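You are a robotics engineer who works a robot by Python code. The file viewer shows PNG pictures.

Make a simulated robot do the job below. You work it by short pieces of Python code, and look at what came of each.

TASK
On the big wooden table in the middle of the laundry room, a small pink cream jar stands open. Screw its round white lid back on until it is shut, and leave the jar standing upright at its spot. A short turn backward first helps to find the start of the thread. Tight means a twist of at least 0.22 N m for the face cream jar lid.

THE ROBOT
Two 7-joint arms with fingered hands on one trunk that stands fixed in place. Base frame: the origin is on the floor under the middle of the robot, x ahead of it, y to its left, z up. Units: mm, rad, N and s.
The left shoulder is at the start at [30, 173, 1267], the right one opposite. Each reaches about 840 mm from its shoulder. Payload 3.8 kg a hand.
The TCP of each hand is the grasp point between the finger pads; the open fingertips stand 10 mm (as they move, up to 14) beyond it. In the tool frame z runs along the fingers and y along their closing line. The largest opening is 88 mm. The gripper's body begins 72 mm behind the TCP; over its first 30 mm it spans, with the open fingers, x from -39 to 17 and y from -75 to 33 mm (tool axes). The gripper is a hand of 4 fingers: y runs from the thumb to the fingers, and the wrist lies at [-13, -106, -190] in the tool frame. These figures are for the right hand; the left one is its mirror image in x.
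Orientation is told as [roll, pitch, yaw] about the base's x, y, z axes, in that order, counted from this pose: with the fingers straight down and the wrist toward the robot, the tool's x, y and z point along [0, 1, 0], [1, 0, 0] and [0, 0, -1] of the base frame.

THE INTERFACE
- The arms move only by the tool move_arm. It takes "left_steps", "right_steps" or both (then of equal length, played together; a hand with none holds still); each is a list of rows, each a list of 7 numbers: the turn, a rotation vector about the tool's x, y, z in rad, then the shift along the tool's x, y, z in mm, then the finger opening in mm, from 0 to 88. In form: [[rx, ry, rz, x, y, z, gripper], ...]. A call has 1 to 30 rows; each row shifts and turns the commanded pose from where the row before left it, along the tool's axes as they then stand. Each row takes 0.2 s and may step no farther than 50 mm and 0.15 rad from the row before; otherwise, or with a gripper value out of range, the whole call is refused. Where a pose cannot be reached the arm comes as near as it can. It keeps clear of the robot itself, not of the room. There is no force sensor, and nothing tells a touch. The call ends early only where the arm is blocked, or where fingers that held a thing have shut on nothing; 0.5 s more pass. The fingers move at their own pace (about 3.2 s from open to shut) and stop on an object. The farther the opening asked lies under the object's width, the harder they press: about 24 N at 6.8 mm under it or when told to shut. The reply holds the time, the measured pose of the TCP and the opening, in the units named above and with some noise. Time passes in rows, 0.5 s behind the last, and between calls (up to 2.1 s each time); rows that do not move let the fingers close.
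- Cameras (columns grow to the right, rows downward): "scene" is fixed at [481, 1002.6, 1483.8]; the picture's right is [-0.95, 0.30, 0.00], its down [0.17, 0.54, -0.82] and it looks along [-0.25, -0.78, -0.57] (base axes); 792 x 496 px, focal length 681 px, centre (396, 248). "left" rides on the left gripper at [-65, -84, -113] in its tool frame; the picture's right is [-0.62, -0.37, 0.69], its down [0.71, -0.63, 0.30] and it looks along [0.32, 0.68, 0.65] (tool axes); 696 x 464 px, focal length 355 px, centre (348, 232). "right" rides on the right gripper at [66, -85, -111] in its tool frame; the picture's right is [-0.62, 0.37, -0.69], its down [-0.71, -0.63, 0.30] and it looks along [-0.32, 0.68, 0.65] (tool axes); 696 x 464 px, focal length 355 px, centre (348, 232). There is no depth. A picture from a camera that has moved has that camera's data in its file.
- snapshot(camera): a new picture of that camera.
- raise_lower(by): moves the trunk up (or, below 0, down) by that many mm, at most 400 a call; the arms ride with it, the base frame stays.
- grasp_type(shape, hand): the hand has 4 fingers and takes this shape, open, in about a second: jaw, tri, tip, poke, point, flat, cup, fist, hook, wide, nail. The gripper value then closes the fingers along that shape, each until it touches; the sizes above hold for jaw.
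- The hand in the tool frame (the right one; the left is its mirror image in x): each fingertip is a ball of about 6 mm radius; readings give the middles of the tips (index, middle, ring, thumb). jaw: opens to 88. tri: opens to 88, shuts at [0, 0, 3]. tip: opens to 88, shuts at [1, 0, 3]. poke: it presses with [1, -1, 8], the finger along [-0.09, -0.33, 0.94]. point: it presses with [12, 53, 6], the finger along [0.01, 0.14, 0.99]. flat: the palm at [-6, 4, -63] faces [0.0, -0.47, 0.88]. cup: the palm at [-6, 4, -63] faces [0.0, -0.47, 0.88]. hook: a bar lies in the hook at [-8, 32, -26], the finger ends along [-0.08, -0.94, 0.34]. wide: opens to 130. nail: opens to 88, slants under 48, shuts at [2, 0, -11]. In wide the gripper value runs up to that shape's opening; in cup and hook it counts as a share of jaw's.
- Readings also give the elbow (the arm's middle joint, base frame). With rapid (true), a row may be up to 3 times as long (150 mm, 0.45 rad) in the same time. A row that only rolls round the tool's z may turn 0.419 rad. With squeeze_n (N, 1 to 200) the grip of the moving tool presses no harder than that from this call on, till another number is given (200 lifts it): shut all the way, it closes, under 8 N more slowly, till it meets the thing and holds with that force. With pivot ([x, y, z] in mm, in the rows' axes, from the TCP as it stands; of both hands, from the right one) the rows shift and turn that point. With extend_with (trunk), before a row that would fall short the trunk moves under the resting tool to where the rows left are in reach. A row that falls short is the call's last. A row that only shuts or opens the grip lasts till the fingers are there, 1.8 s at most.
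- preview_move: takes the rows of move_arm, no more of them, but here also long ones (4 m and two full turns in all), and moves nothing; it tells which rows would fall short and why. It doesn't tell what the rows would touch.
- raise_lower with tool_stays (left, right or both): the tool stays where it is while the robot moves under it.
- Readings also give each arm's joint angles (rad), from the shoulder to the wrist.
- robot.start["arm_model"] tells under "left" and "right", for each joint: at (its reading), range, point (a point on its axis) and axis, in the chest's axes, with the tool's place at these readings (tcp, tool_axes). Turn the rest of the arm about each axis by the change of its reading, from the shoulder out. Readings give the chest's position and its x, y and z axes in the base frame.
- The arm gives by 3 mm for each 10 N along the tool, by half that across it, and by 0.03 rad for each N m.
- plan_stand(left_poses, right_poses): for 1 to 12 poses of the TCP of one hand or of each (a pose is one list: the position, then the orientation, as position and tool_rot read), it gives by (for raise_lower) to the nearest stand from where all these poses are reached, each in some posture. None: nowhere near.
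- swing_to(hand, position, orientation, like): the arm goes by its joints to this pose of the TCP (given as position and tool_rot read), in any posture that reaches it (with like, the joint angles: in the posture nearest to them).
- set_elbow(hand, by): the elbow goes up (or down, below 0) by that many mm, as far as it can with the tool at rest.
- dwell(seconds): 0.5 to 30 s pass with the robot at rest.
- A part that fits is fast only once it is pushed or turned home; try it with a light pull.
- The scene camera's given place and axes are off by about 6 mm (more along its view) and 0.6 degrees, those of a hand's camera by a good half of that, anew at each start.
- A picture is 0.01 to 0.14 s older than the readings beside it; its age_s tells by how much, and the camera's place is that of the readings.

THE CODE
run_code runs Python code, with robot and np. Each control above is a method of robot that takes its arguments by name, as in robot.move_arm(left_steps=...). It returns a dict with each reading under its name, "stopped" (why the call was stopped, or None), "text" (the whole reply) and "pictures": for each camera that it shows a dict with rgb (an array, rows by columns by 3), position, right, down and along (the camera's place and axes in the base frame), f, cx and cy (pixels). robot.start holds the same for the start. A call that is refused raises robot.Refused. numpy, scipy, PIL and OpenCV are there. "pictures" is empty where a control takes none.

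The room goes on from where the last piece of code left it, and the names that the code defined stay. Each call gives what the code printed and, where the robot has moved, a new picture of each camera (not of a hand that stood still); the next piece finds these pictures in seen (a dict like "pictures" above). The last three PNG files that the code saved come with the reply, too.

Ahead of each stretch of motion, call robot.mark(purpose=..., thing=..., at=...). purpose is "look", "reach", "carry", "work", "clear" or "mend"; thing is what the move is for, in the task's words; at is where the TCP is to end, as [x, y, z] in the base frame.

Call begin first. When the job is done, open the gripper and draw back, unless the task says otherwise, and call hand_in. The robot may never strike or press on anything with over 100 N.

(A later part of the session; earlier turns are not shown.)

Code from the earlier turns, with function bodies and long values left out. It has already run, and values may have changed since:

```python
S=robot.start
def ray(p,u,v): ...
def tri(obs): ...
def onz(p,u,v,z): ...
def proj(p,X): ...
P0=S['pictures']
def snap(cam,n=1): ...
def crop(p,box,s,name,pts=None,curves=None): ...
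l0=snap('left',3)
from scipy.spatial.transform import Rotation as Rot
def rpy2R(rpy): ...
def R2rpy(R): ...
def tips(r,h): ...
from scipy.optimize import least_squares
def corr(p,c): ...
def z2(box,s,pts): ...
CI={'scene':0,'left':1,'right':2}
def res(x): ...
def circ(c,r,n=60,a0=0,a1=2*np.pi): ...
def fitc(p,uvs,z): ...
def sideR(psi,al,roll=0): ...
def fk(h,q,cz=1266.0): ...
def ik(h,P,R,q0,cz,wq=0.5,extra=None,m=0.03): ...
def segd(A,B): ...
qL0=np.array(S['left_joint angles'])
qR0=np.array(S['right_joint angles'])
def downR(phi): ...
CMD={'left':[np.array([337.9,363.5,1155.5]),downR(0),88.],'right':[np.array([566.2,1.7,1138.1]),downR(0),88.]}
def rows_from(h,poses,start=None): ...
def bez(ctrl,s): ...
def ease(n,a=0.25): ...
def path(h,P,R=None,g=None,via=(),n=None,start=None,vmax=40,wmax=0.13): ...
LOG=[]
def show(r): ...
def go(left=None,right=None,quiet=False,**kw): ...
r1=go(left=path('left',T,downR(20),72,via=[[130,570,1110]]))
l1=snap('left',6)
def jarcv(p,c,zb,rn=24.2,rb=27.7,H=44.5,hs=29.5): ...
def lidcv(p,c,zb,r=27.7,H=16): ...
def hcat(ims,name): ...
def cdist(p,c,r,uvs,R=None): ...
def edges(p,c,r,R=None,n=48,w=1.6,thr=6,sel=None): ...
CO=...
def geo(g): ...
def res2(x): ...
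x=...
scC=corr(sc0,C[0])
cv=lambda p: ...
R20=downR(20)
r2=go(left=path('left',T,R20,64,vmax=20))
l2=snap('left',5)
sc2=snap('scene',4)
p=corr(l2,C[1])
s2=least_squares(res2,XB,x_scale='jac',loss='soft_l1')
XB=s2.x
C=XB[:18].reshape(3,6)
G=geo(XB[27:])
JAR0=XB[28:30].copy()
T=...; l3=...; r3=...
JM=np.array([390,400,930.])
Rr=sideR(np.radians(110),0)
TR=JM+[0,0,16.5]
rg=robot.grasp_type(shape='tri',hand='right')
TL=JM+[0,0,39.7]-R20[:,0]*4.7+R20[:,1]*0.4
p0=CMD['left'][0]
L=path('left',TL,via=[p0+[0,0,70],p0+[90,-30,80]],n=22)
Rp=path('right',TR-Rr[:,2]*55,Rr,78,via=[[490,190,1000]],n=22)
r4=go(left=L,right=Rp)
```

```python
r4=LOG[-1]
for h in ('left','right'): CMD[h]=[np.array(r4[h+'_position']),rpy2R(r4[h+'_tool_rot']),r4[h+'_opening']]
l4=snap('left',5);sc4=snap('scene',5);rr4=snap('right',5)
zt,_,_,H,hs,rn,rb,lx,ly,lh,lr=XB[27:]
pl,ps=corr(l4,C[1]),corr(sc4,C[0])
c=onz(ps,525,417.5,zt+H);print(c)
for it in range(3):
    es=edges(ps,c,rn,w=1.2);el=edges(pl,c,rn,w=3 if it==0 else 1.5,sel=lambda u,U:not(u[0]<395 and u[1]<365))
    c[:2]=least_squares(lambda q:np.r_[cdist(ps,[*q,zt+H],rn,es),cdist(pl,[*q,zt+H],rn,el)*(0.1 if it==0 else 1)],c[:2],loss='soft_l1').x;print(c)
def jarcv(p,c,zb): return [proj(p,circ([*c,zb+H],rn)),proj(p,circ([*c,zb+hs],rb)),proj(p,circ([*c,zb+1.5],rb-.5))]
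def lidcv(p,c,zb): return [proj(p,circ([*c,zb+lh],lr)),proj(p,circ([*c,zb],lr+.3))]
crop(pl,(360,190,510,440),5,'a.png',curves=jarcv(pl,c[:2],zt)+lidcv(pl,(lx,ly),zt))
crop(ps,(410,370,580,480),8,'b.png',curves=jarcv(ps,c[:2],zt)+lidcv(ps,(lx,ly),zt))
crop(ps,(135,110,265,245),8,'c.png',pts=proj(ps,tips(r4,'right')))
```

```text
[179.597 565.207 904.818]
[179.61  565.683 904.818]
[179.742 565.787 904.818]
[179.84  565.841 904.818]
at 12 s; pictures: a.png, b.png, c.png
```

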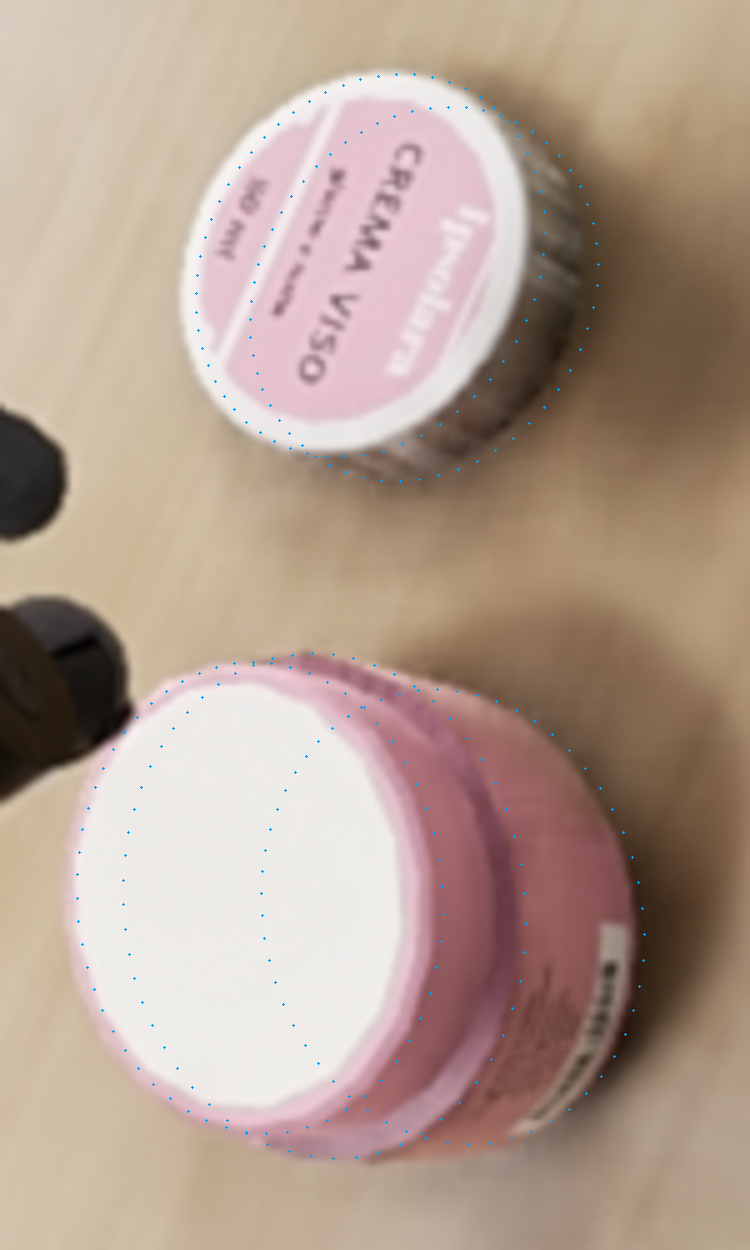

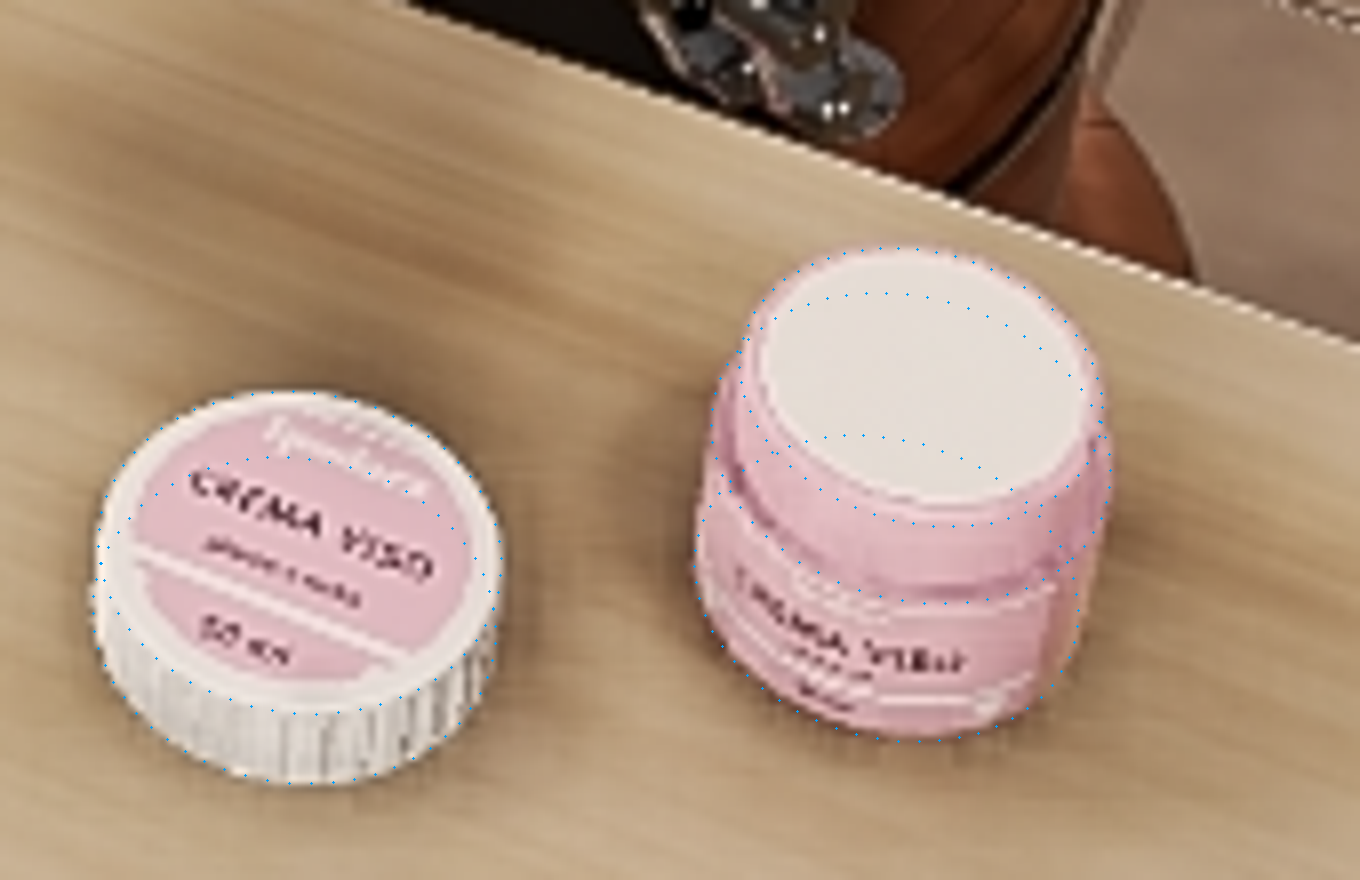

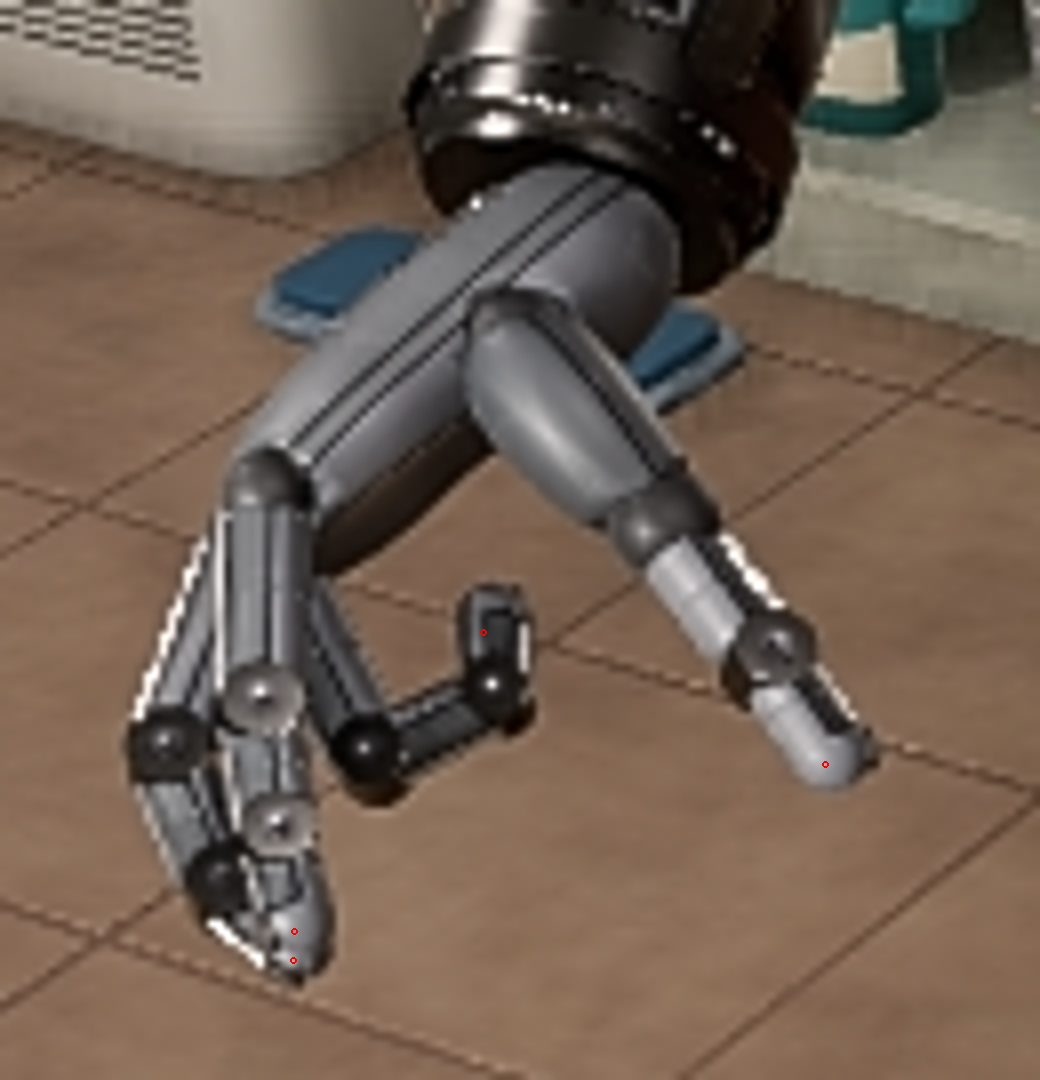

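```python
def intool(p,r,h,uv,xx):
    o,d=ray(corr(p,C[CI[h]]),*uv);R=rpy2R(r[h+'_tool_rot']);o=R.T@(o-r[h+'_position']);d=R.T@d
    return o+d*(xx-o[0])/d[0]
for xx in (-7,-9,-11):
    print(xx,intool(l0,S,'left',(392.5,394),xx),intool(l2,r2,'left',(387,387),xx),intool(l3,r3,'left',(379.5,367),xx))
# right thumb barrel from two views
X,e=tri([(corr(rr4,C[2]),279,379),(ps,135+777/8,110+648/8)]);R=rpy2R(r4['right_tool_rot']);print(R.T@(X-r4['right_position']),e)
for nm,uv,xx in (('ringPIP',(365,745),-20),('ringDIP',(492,685),-16),('thumbMCP',(662,520),3),('idxMCP',(270,490),9),('idxPIP',(262,698),17),('idxDIP',(280,825),14),('thumbbase',(510,320),8)): 
    o,d=ray(ps,135+uv[0]/8,110+uv[1]/8);o=R.T@(o-r4['right_position']);d=R.T@d;print(nm,o+d*(xx-o[0])/d[0])
J1=np.array([180.2,566.4])
JM=np.array([375,385,900.])
R90=downR(90);Rr=sideR(np.radians(105),0)
base=[(np.r_[J1,925],R90,72),(np.r_[J1,883],R90,72),(np.r_[J1,910],R90,72),(JM+[0,0,22],R90,70),(JM+[0,0,70],R90,70),(np.array([262,544,920.]),downR(120),70),(np.array([262,544,873.]),downR(120),70),(JM+[0,0,70],downR(140),70),(JM+[0,0,42],downR(140),70)]
print(robot.preview_move(left_steps=rows_from('left',base+[(JM+[0,0,42],downR(a),70) for a in [175]+list(range(150,-260,-25))]))['text'])
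ps_=path('right',JM+[0,0,17]-Rr[:,2]*60,Rr);ps_+=path('right',JM+[0,0,17],start=ps_[-1])
print(robot.preview_move(right_steps=rows_from('right',ps_))['text'])
w=JM+[0,0,17]+Rr@[-13,-106,-190];print(w,np.linalg.norm(w-[30,-173,1267]))
print(onz(scC,780,491,zt),onz(scC,61,227,zt))
```

```text
-7 [ -7.    -44.743 -14.858] [ -7.    -43.247 -17.334] [ -7.    -36.482 -18.37 ]
-9 [ -9.    -45.965 -17.877] [ -9.    -44.552 -20.354] [ -9.    -38.007 -21.405]
-11 [-11.    -47.186 -20.897] [-11.    -45.857 -23.373] [-11.    -39.532 -24.439]
[  6.542 -43.853 -17.268] [np.float64(1.119140444257307), np.float64(1.1191404442573487)]
ringPIP [-20.     19.658 -32.265]
ringDIP [-16.     -2.805 -34.12 ]
thumbMCP [  3.    -36.346 -45.779]
idxMCP [  9.     21.574 -68.287]
idxPIP [ 17.     36.069 -31.394]
idxDIP [ 14.     40.627 -11.242]
thumbbase [  8.    -25.217 -85.517]
every row is in reach
left fingertips at the last pose, as now bent (base frame): [[378.0, 395.0, 940.0], [364.0, 392.0, 939.0], [351.0, 387.0, 943.0], [379.0, 377.0, 940.0]]
every row is in reach
right fingertips at the last pose, as now bent (base frame): [[416.0, 400.0, 925.0], [417.0, 399.0, 911.0], [380.0, 338.0, 897.0], [329.0, 376.0, 918.0]]
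[321.787 174.039 904.   ] 580.8142490610713
[-56.24  705.056 861.185] [709.601 -73.616 861.185]
at 12 s; pictures: scene, left
```

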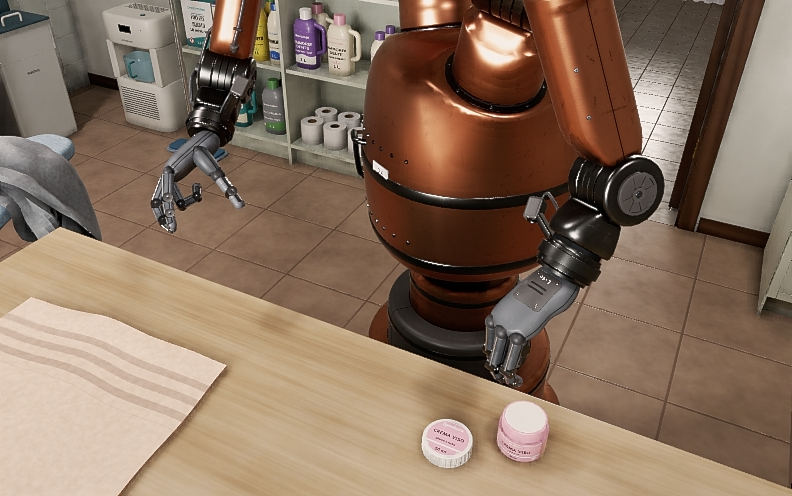

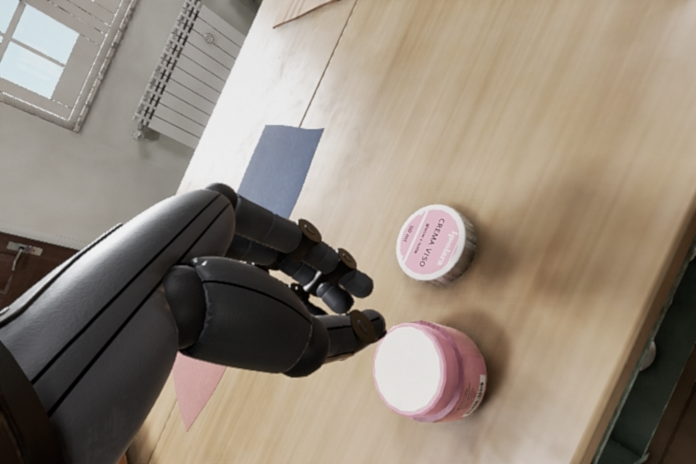

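```python
T=np.r_[J1,882.5]-R90[:,0]*4.0
robot.mark(purpose='mend',thing='pink cream jar',at=T.tolist())
L=path('left',T+[0,0,42],R90,72,n=14);L+=path('left',T,start=L[-1],n=4)
r5=go(left=L)
l5=snap('left',5);sc5=snap('scene',3)
pl,ps=corr(l5,C[1]),corr(sc5,C[0])
hcat([crop(pl,(230,180,470,420),4,None,curves=jarcv(pl,J1,zt),pts=proj(pl,tips(r5,'left'))),crop(ps,(470,360,580,485),7,None,proj(ps,tips(r5,'left')))],'a.png')
```

```text
left [187.1, 567.2, 884.0] dp [2.9 0.8 1.5] drot [ 2.  -0.  -3.8] open 70.4 
  tips [[-5.4, 41.4, 2.5], [8.5, 41.4, 3.3], [23.0, 42.0, -0.7], [0.7, -43.2, 2.3]] 
  q [0.281, 1.367, -1.143, 2.079, 2.819, 0.656, -1.616] elbow [323.9, 303.6, 1275.6]
right [477.4, 204.9, 1010.6] dp [-1.3 -1.5  1. ] drot [0. 0. 0.] open 78.6 
  tips [[7.3, 44.1, 4.1], [-7.2, 44.6, 3.8], [-21.2, -5.7, -45.5], [0.7, -45.8, 3.1]] 
  q [-0.614, 1.244, -0.305, 1.726, -0.726, -0.691, 1.44] elbow [295.3, -35.2, 1395.7]
t 16.3 chest [0.5, 0.5, 1267.6] stopped None
at 16 s; pictures: scene, left, a.png
```

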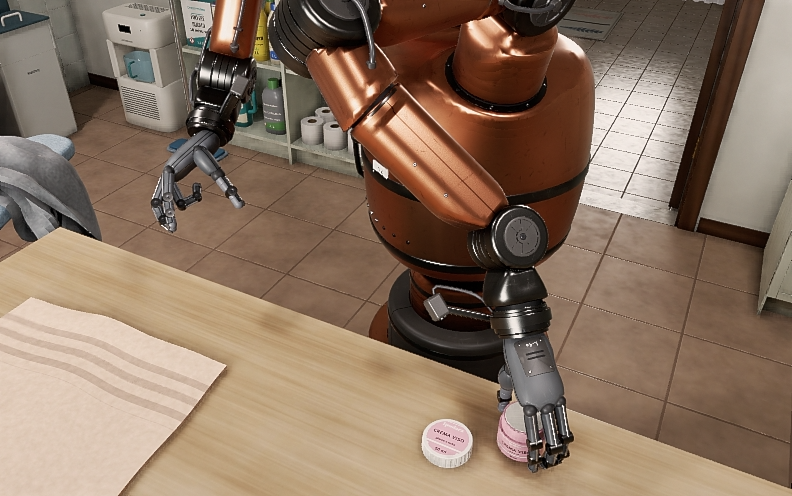

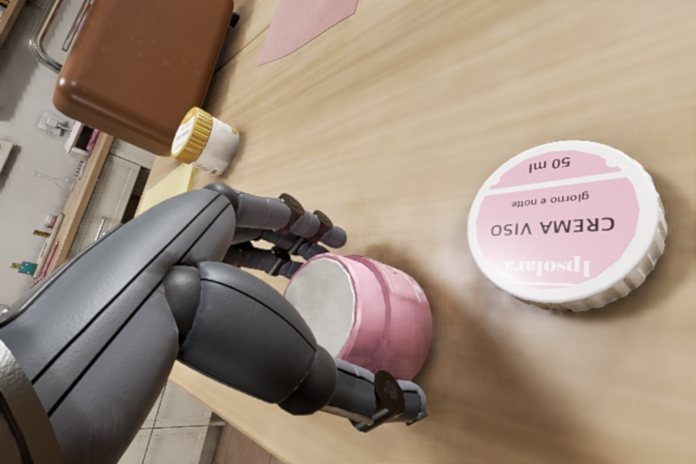

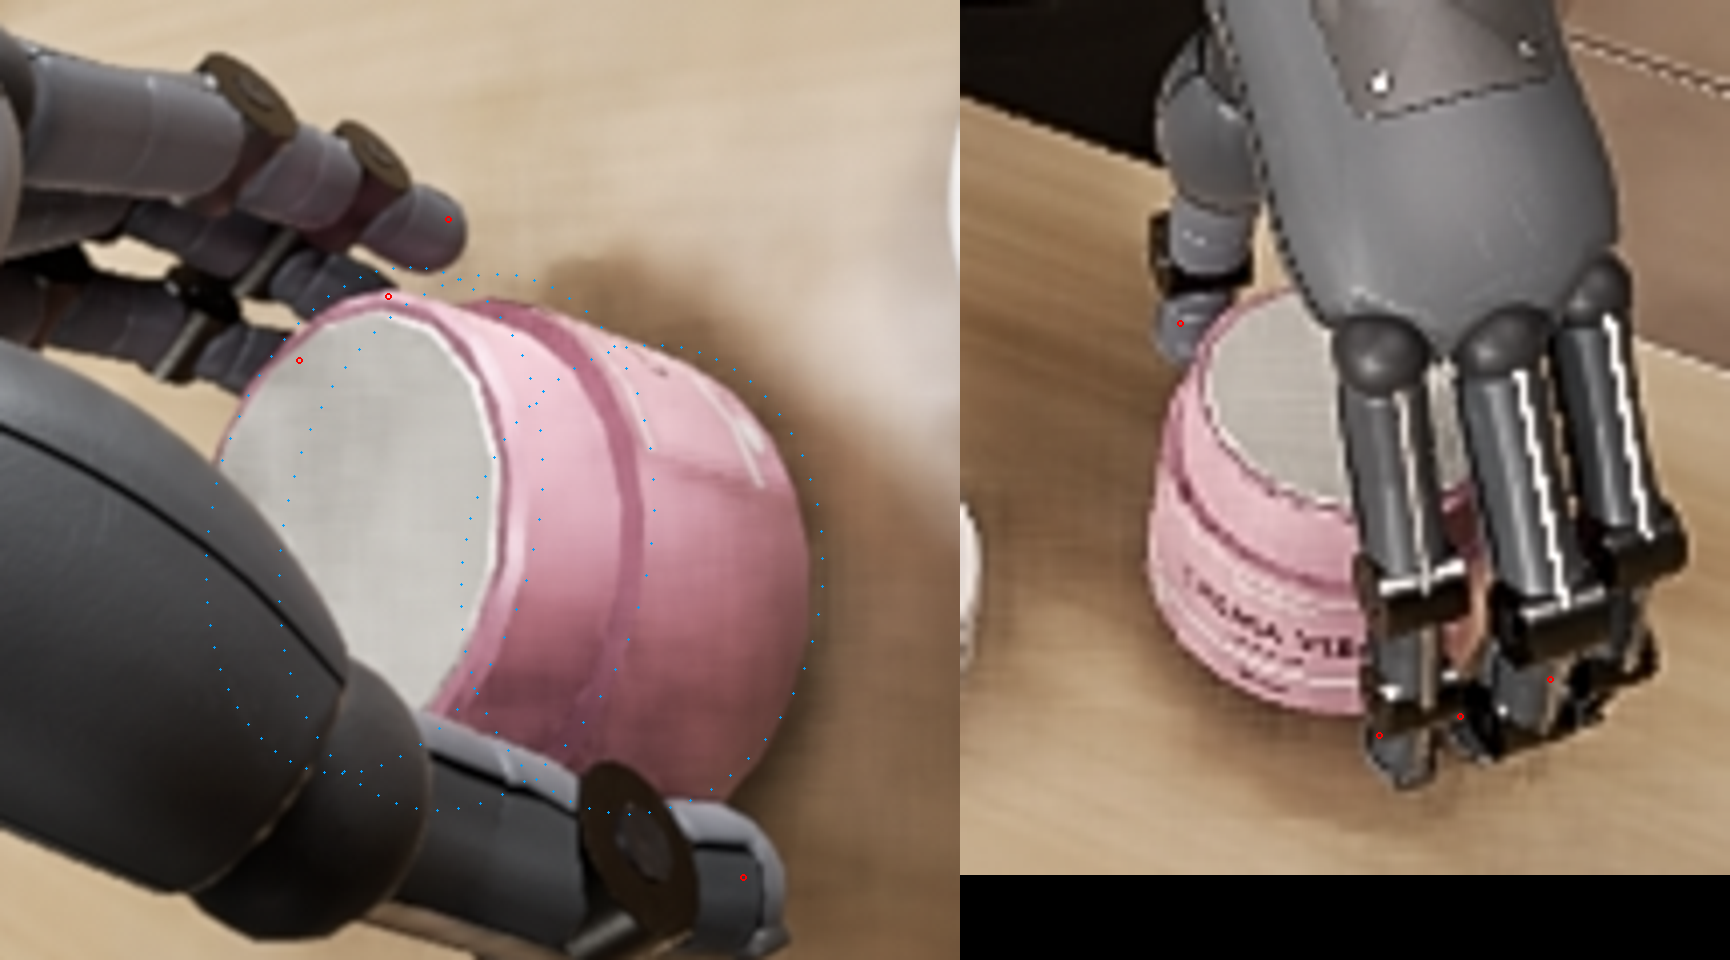

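```python
def axes(p):
    A=np.array([p['right'],p['down'],p['along']]).T;U,_,Vt=np.linalg.svd(A);return U@Vt
MNT={}
for h in ('left','right'):
    R=rpy2R(S[h+'_tool_rot']);MNT[h]=(R.T@(np.array(P0[h]['position'])-S[h+'_position']),R.T@axes(P0[h]))
def tcp(p,h):
    R=axes(p)@MNT[h][1].T;return np.array(p['position'])-R@MNT[h][0],R
l5b=snap('left',4)
for p,r in ((l1,r1),(l2,r2),(l3,r3),(l4,r4),(l5,r5),(l5b,r5)):
    P,R=tcp(p,'left');print(P,R2rpy(R),r['left_position'],r['left_tool_rot'],fk('left',r['left_joint angles'],r['chest position'][2])[0])
qL=np.array(r5['left_joint angles']);qR=np.array(r5['right_joint angles'])
def track(h,q,poses,cz=1267,m=0.04):
    out=[]
    for P,R,g in poses:
        q,e=ik(h,P,R,q,cz,2.0,m=m);out.append((q,e))
    return out
for jm in ((375,385),(440,300),(330,420)):
  for phi,psi in ((50,70),(65,85),(80,100)):
    X=np.array([*jm,927.])
    a=track('left',qL,path('left',X,downR(phi),n=10))[-1];b=track('right',qR,path('right',X-[0,0,5],sideR(np.radians(psi),0),n=10))[-1]
    A=fk('left',a[0])[2];B=fk('right',b[0])[2]
    print(jm,phi,psi,'L',a[0],round(a[1],1),A[3].round(),'R',b[0],round(b[1],1),B[3].round(),B[5].round(),round(segd(A[2:],B[2:])))
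```

```text
[106.683 593.633 985.728] [-0.005  0.001  0.344] [109.4, 592.1, 985.4] [-0.002, -0.002, 0.346] [108.152 593.241 984.855]
[105.858 589.03  903.115] [-0.004  0.     0.342] [106.2, 587.9, 904.0] [0.0, -0.002, 0.346] [106.411 587.518 903.356]
[106.602 589.37  901.351] [-0.004 -0.001  0.344] [107.0, 587.6, 900.9] [-0.002, -0.002, 0.346] [107.306 589.139 901.484]
[195.936 542.135 969.571] [-0.003 -0.001  0.343] [195.3, 539.3, 967.9] [0.0, 0.0, 0.346] [196.879 540.746 968.354]
[183.66  568.128 884.972] [-0.002 -0.     1.565] [187.1, 567.2, 884.0] [0.0, -0.002, 1.567] [185.69  567.875 882.84 ]
[183.66  568.128 884.972] [-0.002 -0.     1.565] [187.1, 567.2, 884.0] [0.0, -0.002, 1.567] [185.69  567.875 882.84 ]
(375, 385) 50 70 L [-0.388  1.457 -1.17   2.234  2.771  0.722 -1.717] 0.0 [ 340.   96. 1319.] R [-0.976  2.019  0.     1.082  0.432 -1.33   1.254] 9.0 [ 184.  100. 1183.] [211. 238. 918.] 118
(375, 385) 65 85 L [-0.432  1.434 -1.135  2.193  2.807  0.467 -1.521] 0.0 [ 335.   85. 1330.] R [-0.737  2.014  0.078  1.096 -0.085 -1.276  1.261] 0.0 [ 233.   62. 1171.] [253. 205. 908.] 149
(375, 385) 80 100 L [-0.436  1.384 -1.086  2.123  2.822  0.2   -1.343] 0.0 [ 333.   89. 1344.] R [-0.626  1.993  0.032  1.051 -0.469 -1.16   1.426] 0.0 [ 256.   38. 1168.] [304. 180. 908.] 169
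(440, 300) 50 70 L [-0.619  1.485 -1.097  2.109  2.754  0.418 -1.513] 0.0 [ 311.   26. 1332.] R [-0.618  1.945  0.035  1.242  0.063 -1.431  1.243] 0.0 [ 263.   36. 1182.] [276. 158. 908.] 127
(440, 300) 65 85 L [-0.614  1.432 -1.037  2.038  2.798  0.149 -1.37 ] 0.0 [ 311.   32. 1346.] R [-0.504  1.903 -0.018  1.248 -0.3   -1.327  1.345] 0.0 [ 287.    7. 1184.] [318. 120. 908.] 136
(440, 300) 80 100 L [-0.579  1.381 -0.974  1.944  2.822 -0.115 -1.218] 0.0 [ 314.   47. 1357.] R [-0.41   1.895 -0.059  1.138 -0.68  -1.209  1.523] 0.0 [ 301.  -18. 1178.] [369.  95. 908.] 160
(330, 420) 50 70 L [-0.245  1.433 -1.193  2.299  2.768  0.889 -1.834] 0.0 [ 350.  142. 1311.] R [-1.144  2.019  0.     1.063  0.602 -1.298  1.234] 19.7 [ 144.  121. 1191.] [166. 268. 930.] 104
(330, 420) 65 85 L [-0.315  1.434 -1.173  2.274  2.815  0.649 -1.611] 0.0 [ 346.  120. 1318.] R [-0.98   2.019  0.     1.093  0.175 -1.27   1.323] 7.9 [ 183.  101. 1183.] [208. 237. 917.] 121
(330, 420) 80 100 L [-0.347  1.398 -1.138  2.219  2.822  0.385 -1.406] 0.0 [ 342.  114. 1332.] R [-0.81   2.019  0.003  1.049 -0.27  -1.184  1.424] 2.6 [ 220.   73. 1173.] [258. 214. 911.] 149
at 16 s; pictures: none, as the robot has not moved
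```

```python
st=[np.array([337.9,363.5,1155.5]),downR(0),88.]
print(track('left',qL0,path('left',np.array([108,593,985.]),R20,72,via=[[130,570,1110]],start=st))[-1][0],r1['left_joint angles'])
st=[np.array(r4['left_position']),R20,88.]
print(track('left',np.array(r4['left_joint angles']),L,m=.02)[-1][0],r5['left_joint angles'])
print(track('right',qR0,Rp[:13])[-1][0],r4['right_joint angles'])
for cz in (1167,1100):
 ql=qL;qr=qR
 for c_ in np.linspace(1267,cz,5):
    ql,_=ik('left',*CMD['left'][:2],ql,c_,2.0,m=.04);qr,_=ik('right',*CMD['right'][:2],qr,c_,2.0,m=.04)
 print(cz,ql,qr)
 for jm in ((375,385),(340,440)):
  for phi,psi in ((75,95),(90,110),(105,125)):
    X=np.array([*jm,927.])
    a=track('left',ql,path('left',X,downR(phi),n=10),cz)[-1];b=track('right',qr,path('right',X-[0,0,5],sideR(np.radians(psi),0),n=10),cz)[-1]
    A=fk('left',a[0],cz)[2];B=fk('right',b[0],cz)[2]
    print(jm,phi,psi,'L',a[0].round(2),round(a[1],1),A[3].round(),'R',b[0].round(2),round(b[1],1),B[3].round(),B[5].round(),round(segd(A[2:],B[2:])))
```

```text
[ 1.001  0.689 -0.827  1.955  1.697  1.062 -2.617] [0.984, 0.702, -0.855, 1.951, 1.7, 1.086, -2.611]
[ 0.291  1.343 -1.123  2.086  2.842  0.65  -1.66 ] [0.281, 1.367, -1.143, 2.079, 2.819, 0.656, -1.616]
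[ 0.314  1.606  0.864  1.686 -2.822  0.381  2.462] [-0.614, 1.243, -0.305, 1.726, -0.726, -0.691, 1.44]
1167 [ 0.14   1.071 -1.293  2.246  2.593  0.579 -1.64 ] [-0.645  0.982 -0.262  1.812 -0.876 -0.524  1.578]
(375, 385) 75 95 L [-0.58  1.07 -1.22  2.26  2.73  0.12 -1.55] 0.0 [ 289.  100. 1347.] R [-0.76  1.67  0.01  1.45 -0.22 -1.26  1.37] 0.0 [ 259.   56. 1178.] [286. 187. 909.] 143
(375, 385) 90 110 L [-0.57  1.06 -1.17  2.17  2.82 -0.13 -1.43] 0.0 [ 290.  104. 1349.] R [-0.63  1.68  0.03  1.34 -0.66 -1.12  1.52] 0.0 [ 286.   26. 1166.] [340. 170. 909.] 173
(375, 385) 105 125 L [-0.52  1.03 -1.1   2.07  2.82 -0.38 -1.22] 0.0 [ 292.  119. 1350.] R [-0.54  1.73  0.03  1.11 -1.11 -1.05  1.83] 0.0 [ 297.   10. 1143.] [397. 169. 909.] 173
(340, 440) 75 95 L [-0.43  1.04 -1.29  2.29  2.64  0.27 -1.61] 0.0 [ 301.  145. 1343.] R [-0.9   1.75  0.04  1.31 -0.08 -1.18  1.35] 0.0 [ 222.   89. 1166.] [251. 242. 909.] 129
(340, 440) 90 110 L [-0.44  1.02 -1.23  2.21  2.74  0.01 -1.48] 0.0 [ 298.  146. 1348.] R [-0.76  1.75  0.06  1.22 -0.53 -1.06  1.5 ] 0.0 [ 254.   62. 1155.] [305. 225. 909.] 168
(340, 440) 105 125 L [-0.41  1.   -1.18  2.12  2.82 -0.24 -1.35] 0.0 [ 298.  153. 1349.] R [-0.67  1.81  0.07  1.   -1.01 -0.97  1.82] 0.0 [ 268.   44. 1130.] [362. 224. 909.] 173
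1100 [-0.005  0.839 -1.428  2.293  2.413  0.431 -1.649] [-0.62   0.821 -0.173  1.817 -1.068 -0.37   1.753]
(375, 385) 75 95 L [-0.73  0.85 -1.34  2.27  2.54 -0.07 -1.53] 0.0 [ 238.  114. 1342.] R [-0.84  1.48 -0.03  1.61 -0.16 -1.23  1.42] 0.0 [ 247.   56. 1176.] [286. 187. 909.] 141
(375, 385) 90 110 L [-0.7   0.86 -1.27  2.19  2.67 -0.3  -1.42] 0.0 [ 243.  116. 1338.] R [-0.67  1.49  0.03  1.51 -0.61 -1.1   1.53] 0.0 [ 284.   19. 1162.] [340. 170. 909.] 173
(375, 385) 105 125 L [-0.66  0.87 -1.22  2.08  2.8  -0.52 -1.31] 0.0 [ 252.  120. 1330.] R [-0.55  1.54  0.09  1.3  -1.11 -0.99  1.8 ] 0.0 [ 305.   -4. 1136.] [397. 169. 909.] 173
(340, 440) 75 95 L [-0.6   0.81 -1.42  2.3   2.45  0.08 -1.59] 0.0 [ 245.  151. 1342.] R [-0.99  1.55 -0.02  1.47 -0.   -1.16  1.4 ] 0.0 [ 208.   91. 1165.] [251. 242. 909.] 116
(340, 440) 90 110 L [-0.59  0.8  -1.35  2.23  2.58 -0.17 -1.47] 0.0 [ 247.  152. 1341.] R [-0.81  1.56  0.04  1.4  -0.47 -1.05  1.51] 0.0 [ 252.   58. 1152.] [305. 225. 909.] 167
(340, 440) 105 125 L [-0.55  0.81 -1.28  2.13  2.71 -0.4  -1.37] 0.0 [ 253.  156. 1335.] R [-0.67  1.61  0.11  1.2  -0.99 -0.93  1.78] 0.0 [ 279.   34. 1126.] [362. 224. 909.] 173
at 16 s; pictures: none, as the robot has not moved
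```

```python
cz=1107
ql=qL;qr=qR
for c_ in np.linspace(1267,cz,5):
    ql,_=ik('left',*CMD['left'][:2],ql,c_,2.0,m=.04);qr,_=ik('right',*CMD['right'][:2],qr,c_,2.0,m=.04)
JM=np.array([370,395,905.]);Rr=sideR(np.radians(108),0)
qr=track('right',qr,path('right',JM+[0,0,17],Rr,n=10),cz)[-1][0];B=fk('right',qr,cz)[2];print(qr,B[3],B[5])
ps_=path('left',JM+[0,0,22],R90,n=10)
for P,ph in (([262,544,873],100),(JM+[0,0,45],110)):
    ps_+=path('left',np.array(P,float),downR(ph),n=8,start=ps_[-1])
o=track('left',ql,ps_,cz)
for i in (9,17,25): print(o[i][0],fk('left',o[i][0],cz)[2][3])
q=o[-1][0]
for ph in list(range(115,145,5))+list(range(135,-300,-5)):
    q,e=ik('left',JM+[0,0,45],downR(ph),q,cz,2.0,m=.04);A=fk('left',q,cz)[2]
    if ph%20==0: print(ph,q.round(2),round(e,1),A[3].round(),round(segd(A[2:],B[2:])))
```

```text
[-0.707  1.515  0.024  1.493 -0.531 -1.112  1.502] [ 275.656   31.545 1163.342] [327.977 181.756 909.404]
[-0.668  0.869 -1.275  2.193  2.671 -0.258 -1.425] [ 249.595  120.447 1339.953]
[-0.12   0.882 -1.26   2.151  2.594  0.06  -1.493] [ 287.988  244.228 1291.051]
[-0.653  0.838 -1.246  2.046  2.812 -0.611 -1.301] [ 246.865  129.069 1344.301]
120 [-0.59  0.82 -1.18  1.97  2.82 -0.76 -1.17] 0.0 [ 252.  143. 1342.] 187
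140 [-0.41  0.76 -0.99  1.81  2.82 -1.03 -0.89] 0.0 [ 259.  185. 1337.] 203
120 [-0.51  0.71 -1.02  1.97  2.62 -0.81 -0.99] 0.0 [ 240.  177. 1354.] 198
100 [-0.6   0.66 -1.1   2.12  2.38 -0.57 -1.07] 0.0 [ 222.  171. 1369.] 194
80 [-0.7   0.67 -1.25  2.25  2.1  -0.27 -1.11] 0.0 [ 213.  156. 1375.] 195
60 [-0.76  0.9  -1.52  2.34  2.03  0.24 -1.29] 0.0 [ 238.  103. 1346.] 177
40 [-0.69  0.95 -1.61  2.37  2.06  0.61 -1.66] 0.0 [ 255.  108. 1332.] 165
20 [-0.58  0.9  -1.61  2.34  1.95  0.85 -1.95] 0.0 [ 259.  143. 1335.] 180
0 [-0.45  0.84 -1.58  2.25  1.77  1.04 -2.18] 0.0 [ 261.  180. 1335.] 196
-20 [-0.33  0.81 -1.52  2.12  1.57  1.2  -2.35] 0.0 [ 265.  210. 1328.] 207
-40 [-0.22  0.82 -1.45  1.97  1.38  1.35 -2.51] 0.0 [ 271.  232. 1316.] 212
-60 [-0.14  0.85 -1.38  1.82  1.21  1.48 -2.67] 0.0 [ 279.  246. 1302.] 213
-80 [-0.09  0.89 -1.32  1.67  1.04  1.58 -2.84] 0.0 [ 288.  252. 1288.] 210
-100 [-0.03  0.84 -1.15  1.55  0.79  1.58 -2.96] 0.0 [ 281.  267. 1290.] 220
-120 [ 0.13  0.71 -0.74  1.47  0.38  1.52 -2.96] 0.0 [ 255.  303. 1302.] 245
-140 [ 0.35  0.65 -0.28  1.44 -0.02  1.52 -2.96] 0.0 [ 236.  335. 1300.] 261
-160 [ 0.6   0.65  0.22  1.47 -0.43  1.59 -2.96] 0.0 [ 218.  367. 1287.] 249
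-180 [ 0.89  0.75  0.76  1.55 -0.84  1.74 -2.96] 0.0 [ 200.  408. 1254.] 235
-200 [ 1.09  0.95  1.2   1.72 -1.21  1.97 -2.96] 14.3 [ 185.  445. 1197.] 212
-220 [ 1.1   0.96  1.25  1.98 -1.37  1.97 -2.96] 58.2 [ 182.  447. 1194.] 174
-240 [ 1.06  0.96  1.22  2.22 -1.51  1.97 -2.96] 101.4 [ 190.  442. 1197.] 130
-260 [-0.76  1.14 -1.53  2.12 -2.69 -0.48 -2.15] 0.0 [ 268.   55. 1293.] 118
-280 [-0.77  0.92 -1.45  2.25 -2.81 -0.16 -2.39] 0.0 [ 241.   93. 1341.] 170
at 16 s; pictures: none, as the robot has not moved
```

```python
def camT(h,img,c):
    A=MNT[h][1];return corr({'position':MNT[h][0],'right':A[:,0],'down':A[:,1],'along':A[:,2],'f':355.,'cx':348.,'cy':232.,'rgb':img['rgb']},c)
ims=[]
for p,r in ((l1,r1),(l2,r2),(l4,r4)):
    q=camT('left',p,C[1]);ims.append(crop(q,(265,215,375,335),5,None,proj(q,np.array(r['left_fingertips']))))
hcat(ims,'a.png')
q=camT('right',rr4,C[2]);crop(q,(225,190,405,440),5,'b.png',proj(q,np.array(r4['right_fingertips'])))
pl=corr(l5,C[1]);crop(pl,(455,125,685,325),5,'c.png',curves=lidcv(pl,(lx,ly),zt))
```

```text
at 16 s; pictures: a.png, b.png, c.png
```

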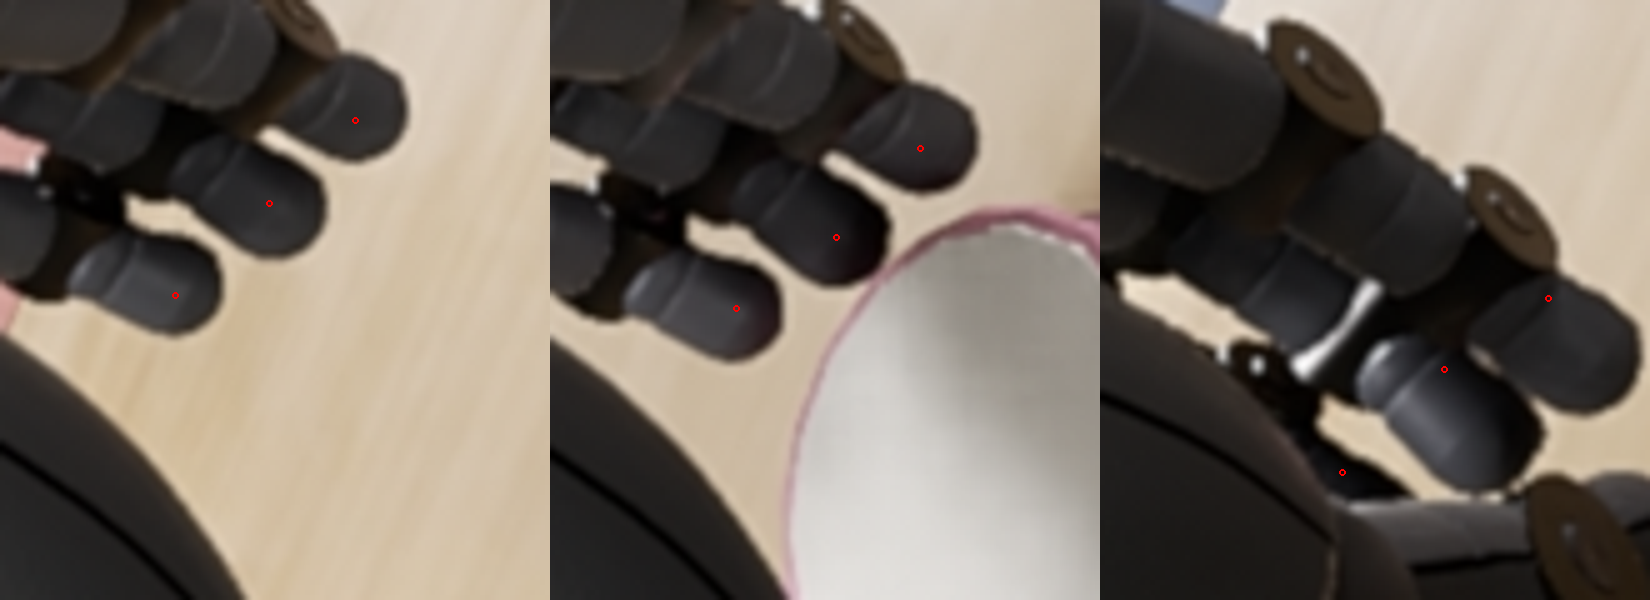

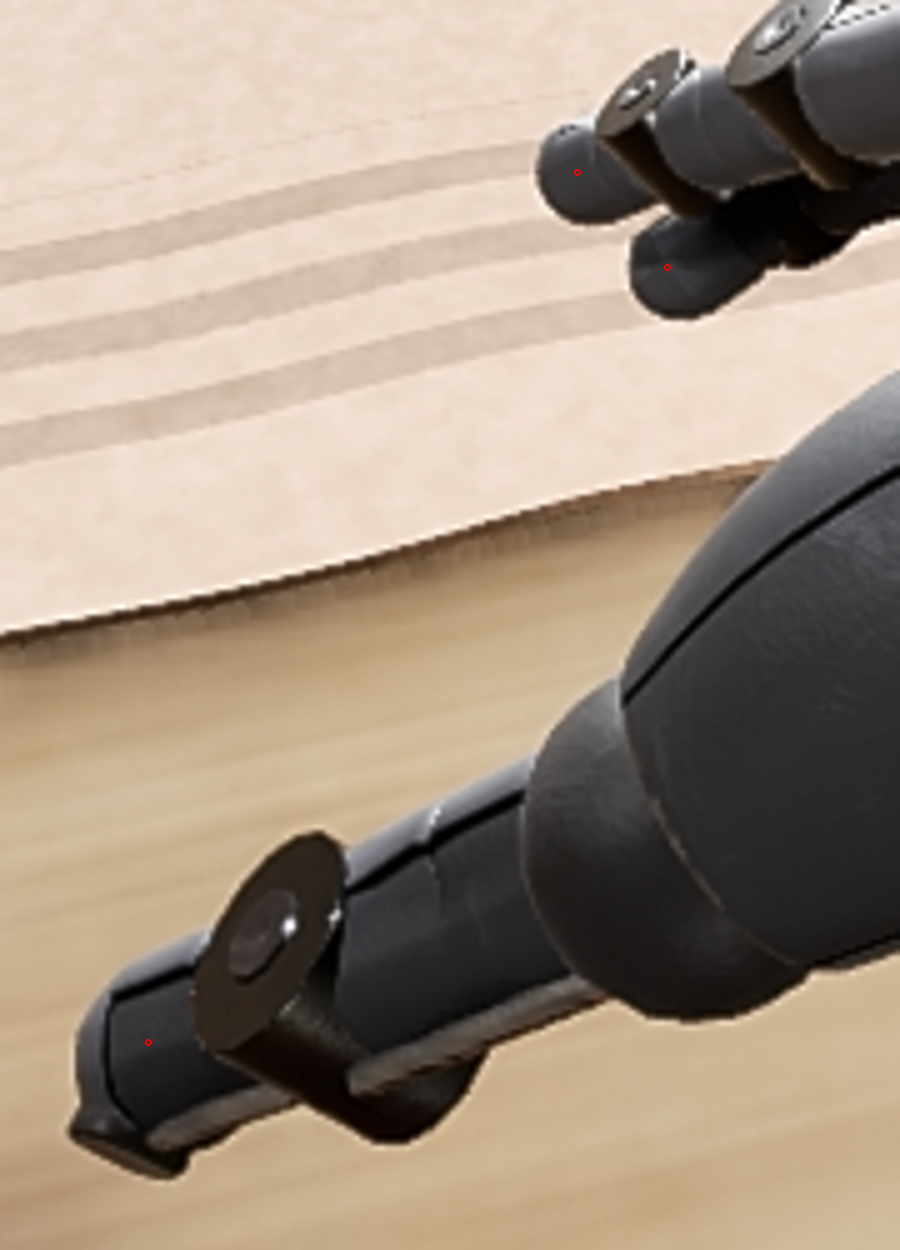

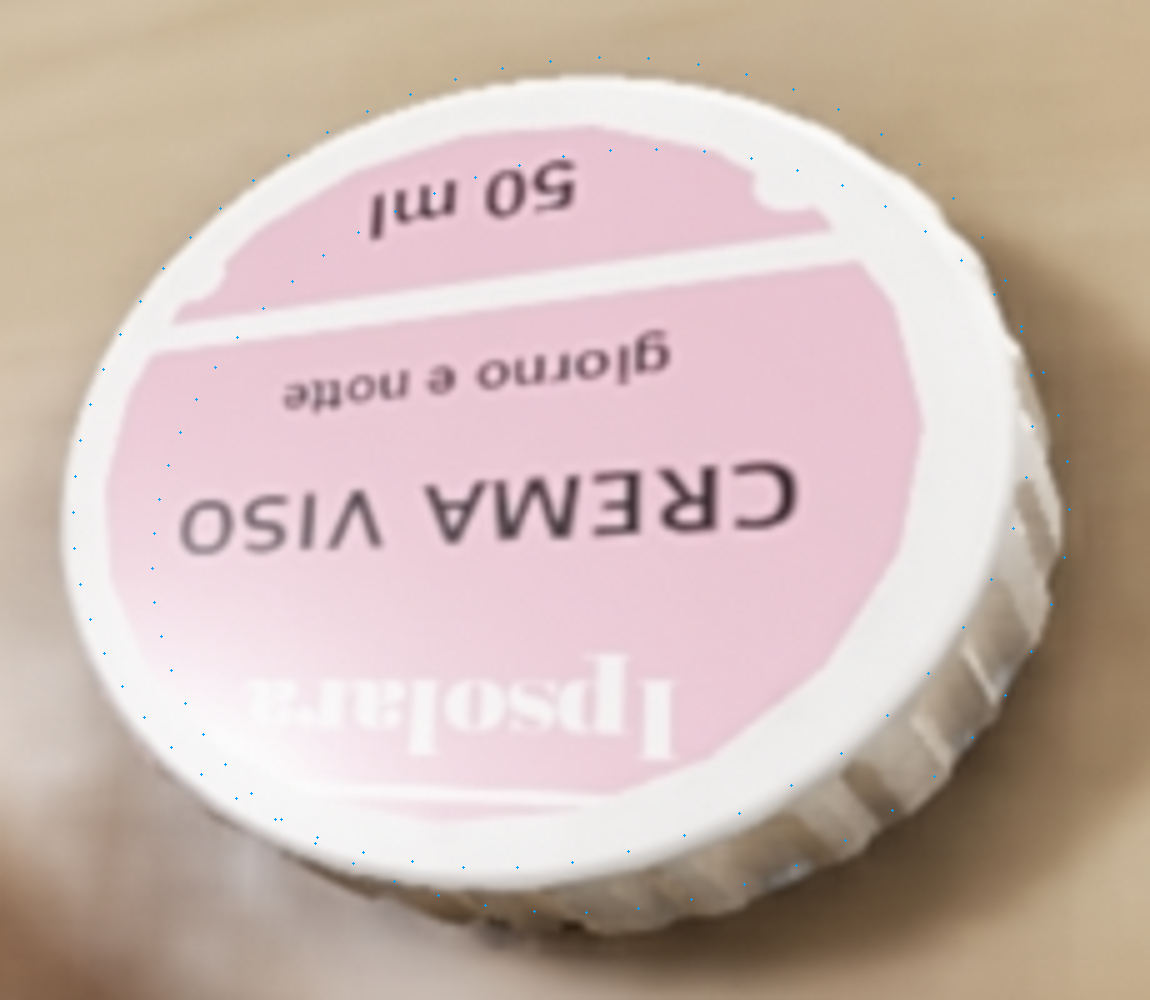

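```python
def fitjar(q,pts,x0,tilt=False,zprior=None,Rb=np.diag([1,-1,-1.])):
    # x = centre of the jar's bottom (+ tilt); Rb = jar axes in this frame
    def f(x):
        R=Rb@Rot.from_rotvec([x[3],x[4],0]).as_matrix();r=[x[3:5]/(0.2 if tilt else 0.002)]
        if zprior is not None: r.append([(x[2]-zprior[0])/zprior[1]])
        for k,(hh,rr) in {'jt':(H,rn),'js':(hs,rb),'jb':(1.5,rb-.5)}.items():
            if k in pts: r.append(cdist(q,x[:3]+R[:,2]*hh,rr,pts[k],R))
        return np.concatenate(r)
    s=least_squares(f,np.r_[x0,0,0],x_scale='jac');return s.x,np.std(s.fun)
q=camT('left',l5,C[1])
pts5={'jt':z2((230,180),4,[(385,291),(310,322),(245,400),(470,325),(520,430),(527,550),(490,660)]),
      'js':z2((230,180),4,[(500,300),(590,350),(640,470),(630,620)]),'jb':z2((230,180),4,[(795,480),(808,590),(780,720),(740,790)])}
print(fitjar(q,pts5,[4,0,23]),fitjar(q,pts5,[4,0,23],zprior=(22.8,1)))
```

```text
(array([ 5.569, -3.582, 22.807,  0.   , -0.   ]), np.float64(0.6159041934853277)) (array([ 5.569, -3.583, 22.805,  0.   , -0.   ]), np.float64(0.5985550364203734))
at 16 s; pictures: none, as the robot has not moved
```

```python
T=CMD['left'][0]+R90@[1.2,-1.8,0.5]
r6=go(left=[(T,R90,64),(T,R90,0)],squeeze_n=18)
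l6=snap('left',3)
r7=go(left=path('left',T+[0,0,10],n=3))
l7=snap('left',4);sc7=snap('scene',3)
hcat([crop(l6,(260,220,450,410),4,None),crop(l7,(260,220,450,410),4,None)],'a.png')
```

```text
left [184.3, 564.9, 883.2] dp [1.3 0.3 1.2] drot [ 1.   1.  -3.8] open 45.9 
  tips [[-5.4, 22.1, 3.3], [9.5, 23.2, 2.9], [24.5, 16.6, 0.1], [-1.0, -36.9, 3.5]] 
  q [0.271, 1.391, -1.159, 2.086, 2.81, 0.672, -1.583] elbow [329.9, 297.8, 1267.6]
right [477.5, 204.8, 1010.2] dp [-1.2 -1.6  0.6] drot [0. 0. 0.] open 78.6 
  tips [[7.3, 44.1, 4.1], [-7.2, 44.6, 3.8], [-21.2, -5.7, -45.5], [0.7, -45.8, 3.1]] 
  q [-0.614, 1.244, -0.305, 1.726, -0.726, -0.691, 1.44] elbow [295.3, -35.2, 1395.7]
t 18.4 chest [0.6, 0.6, 1267.3] stopped None
left [184.2, 565.7, 892.9] dp [1.2 1.1 0.9] drot [ 2.  -0.  -3.8] open 45.3 
  tips [[-5.0, 20.9, 2.4], [8.7, 23.4, 2.7], [22.7, 17.0, -0.6], [0.4, -37.5, 2.7]] 
  q [0.239, 1.408, -1.208, 2.11, 2.752, 0.691, -1.506] elbow [335.7, 288.6, 1267.5]
right [477.6, 204.9, 1010.2] dp [-1.1 -1.5  0.6] drot [0. 0. 0.] open 78.6 
  tips [[7.3, 44.1, 4.1], [-7.2, 44.6, 3.8], [-21.2, -5.7, -45.5], [0.7, -45.8, 3.1]] 
  q [-0.614, 1.241, -0.305, 1.726, -0.726, -0.689, 1.44] elbow [294.8, -34.4, 1395.5]
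t 19.4 chest [1.0, 0.6, 1267.1] stopped None
at 19 s; pictures: scene, left, a.png
```

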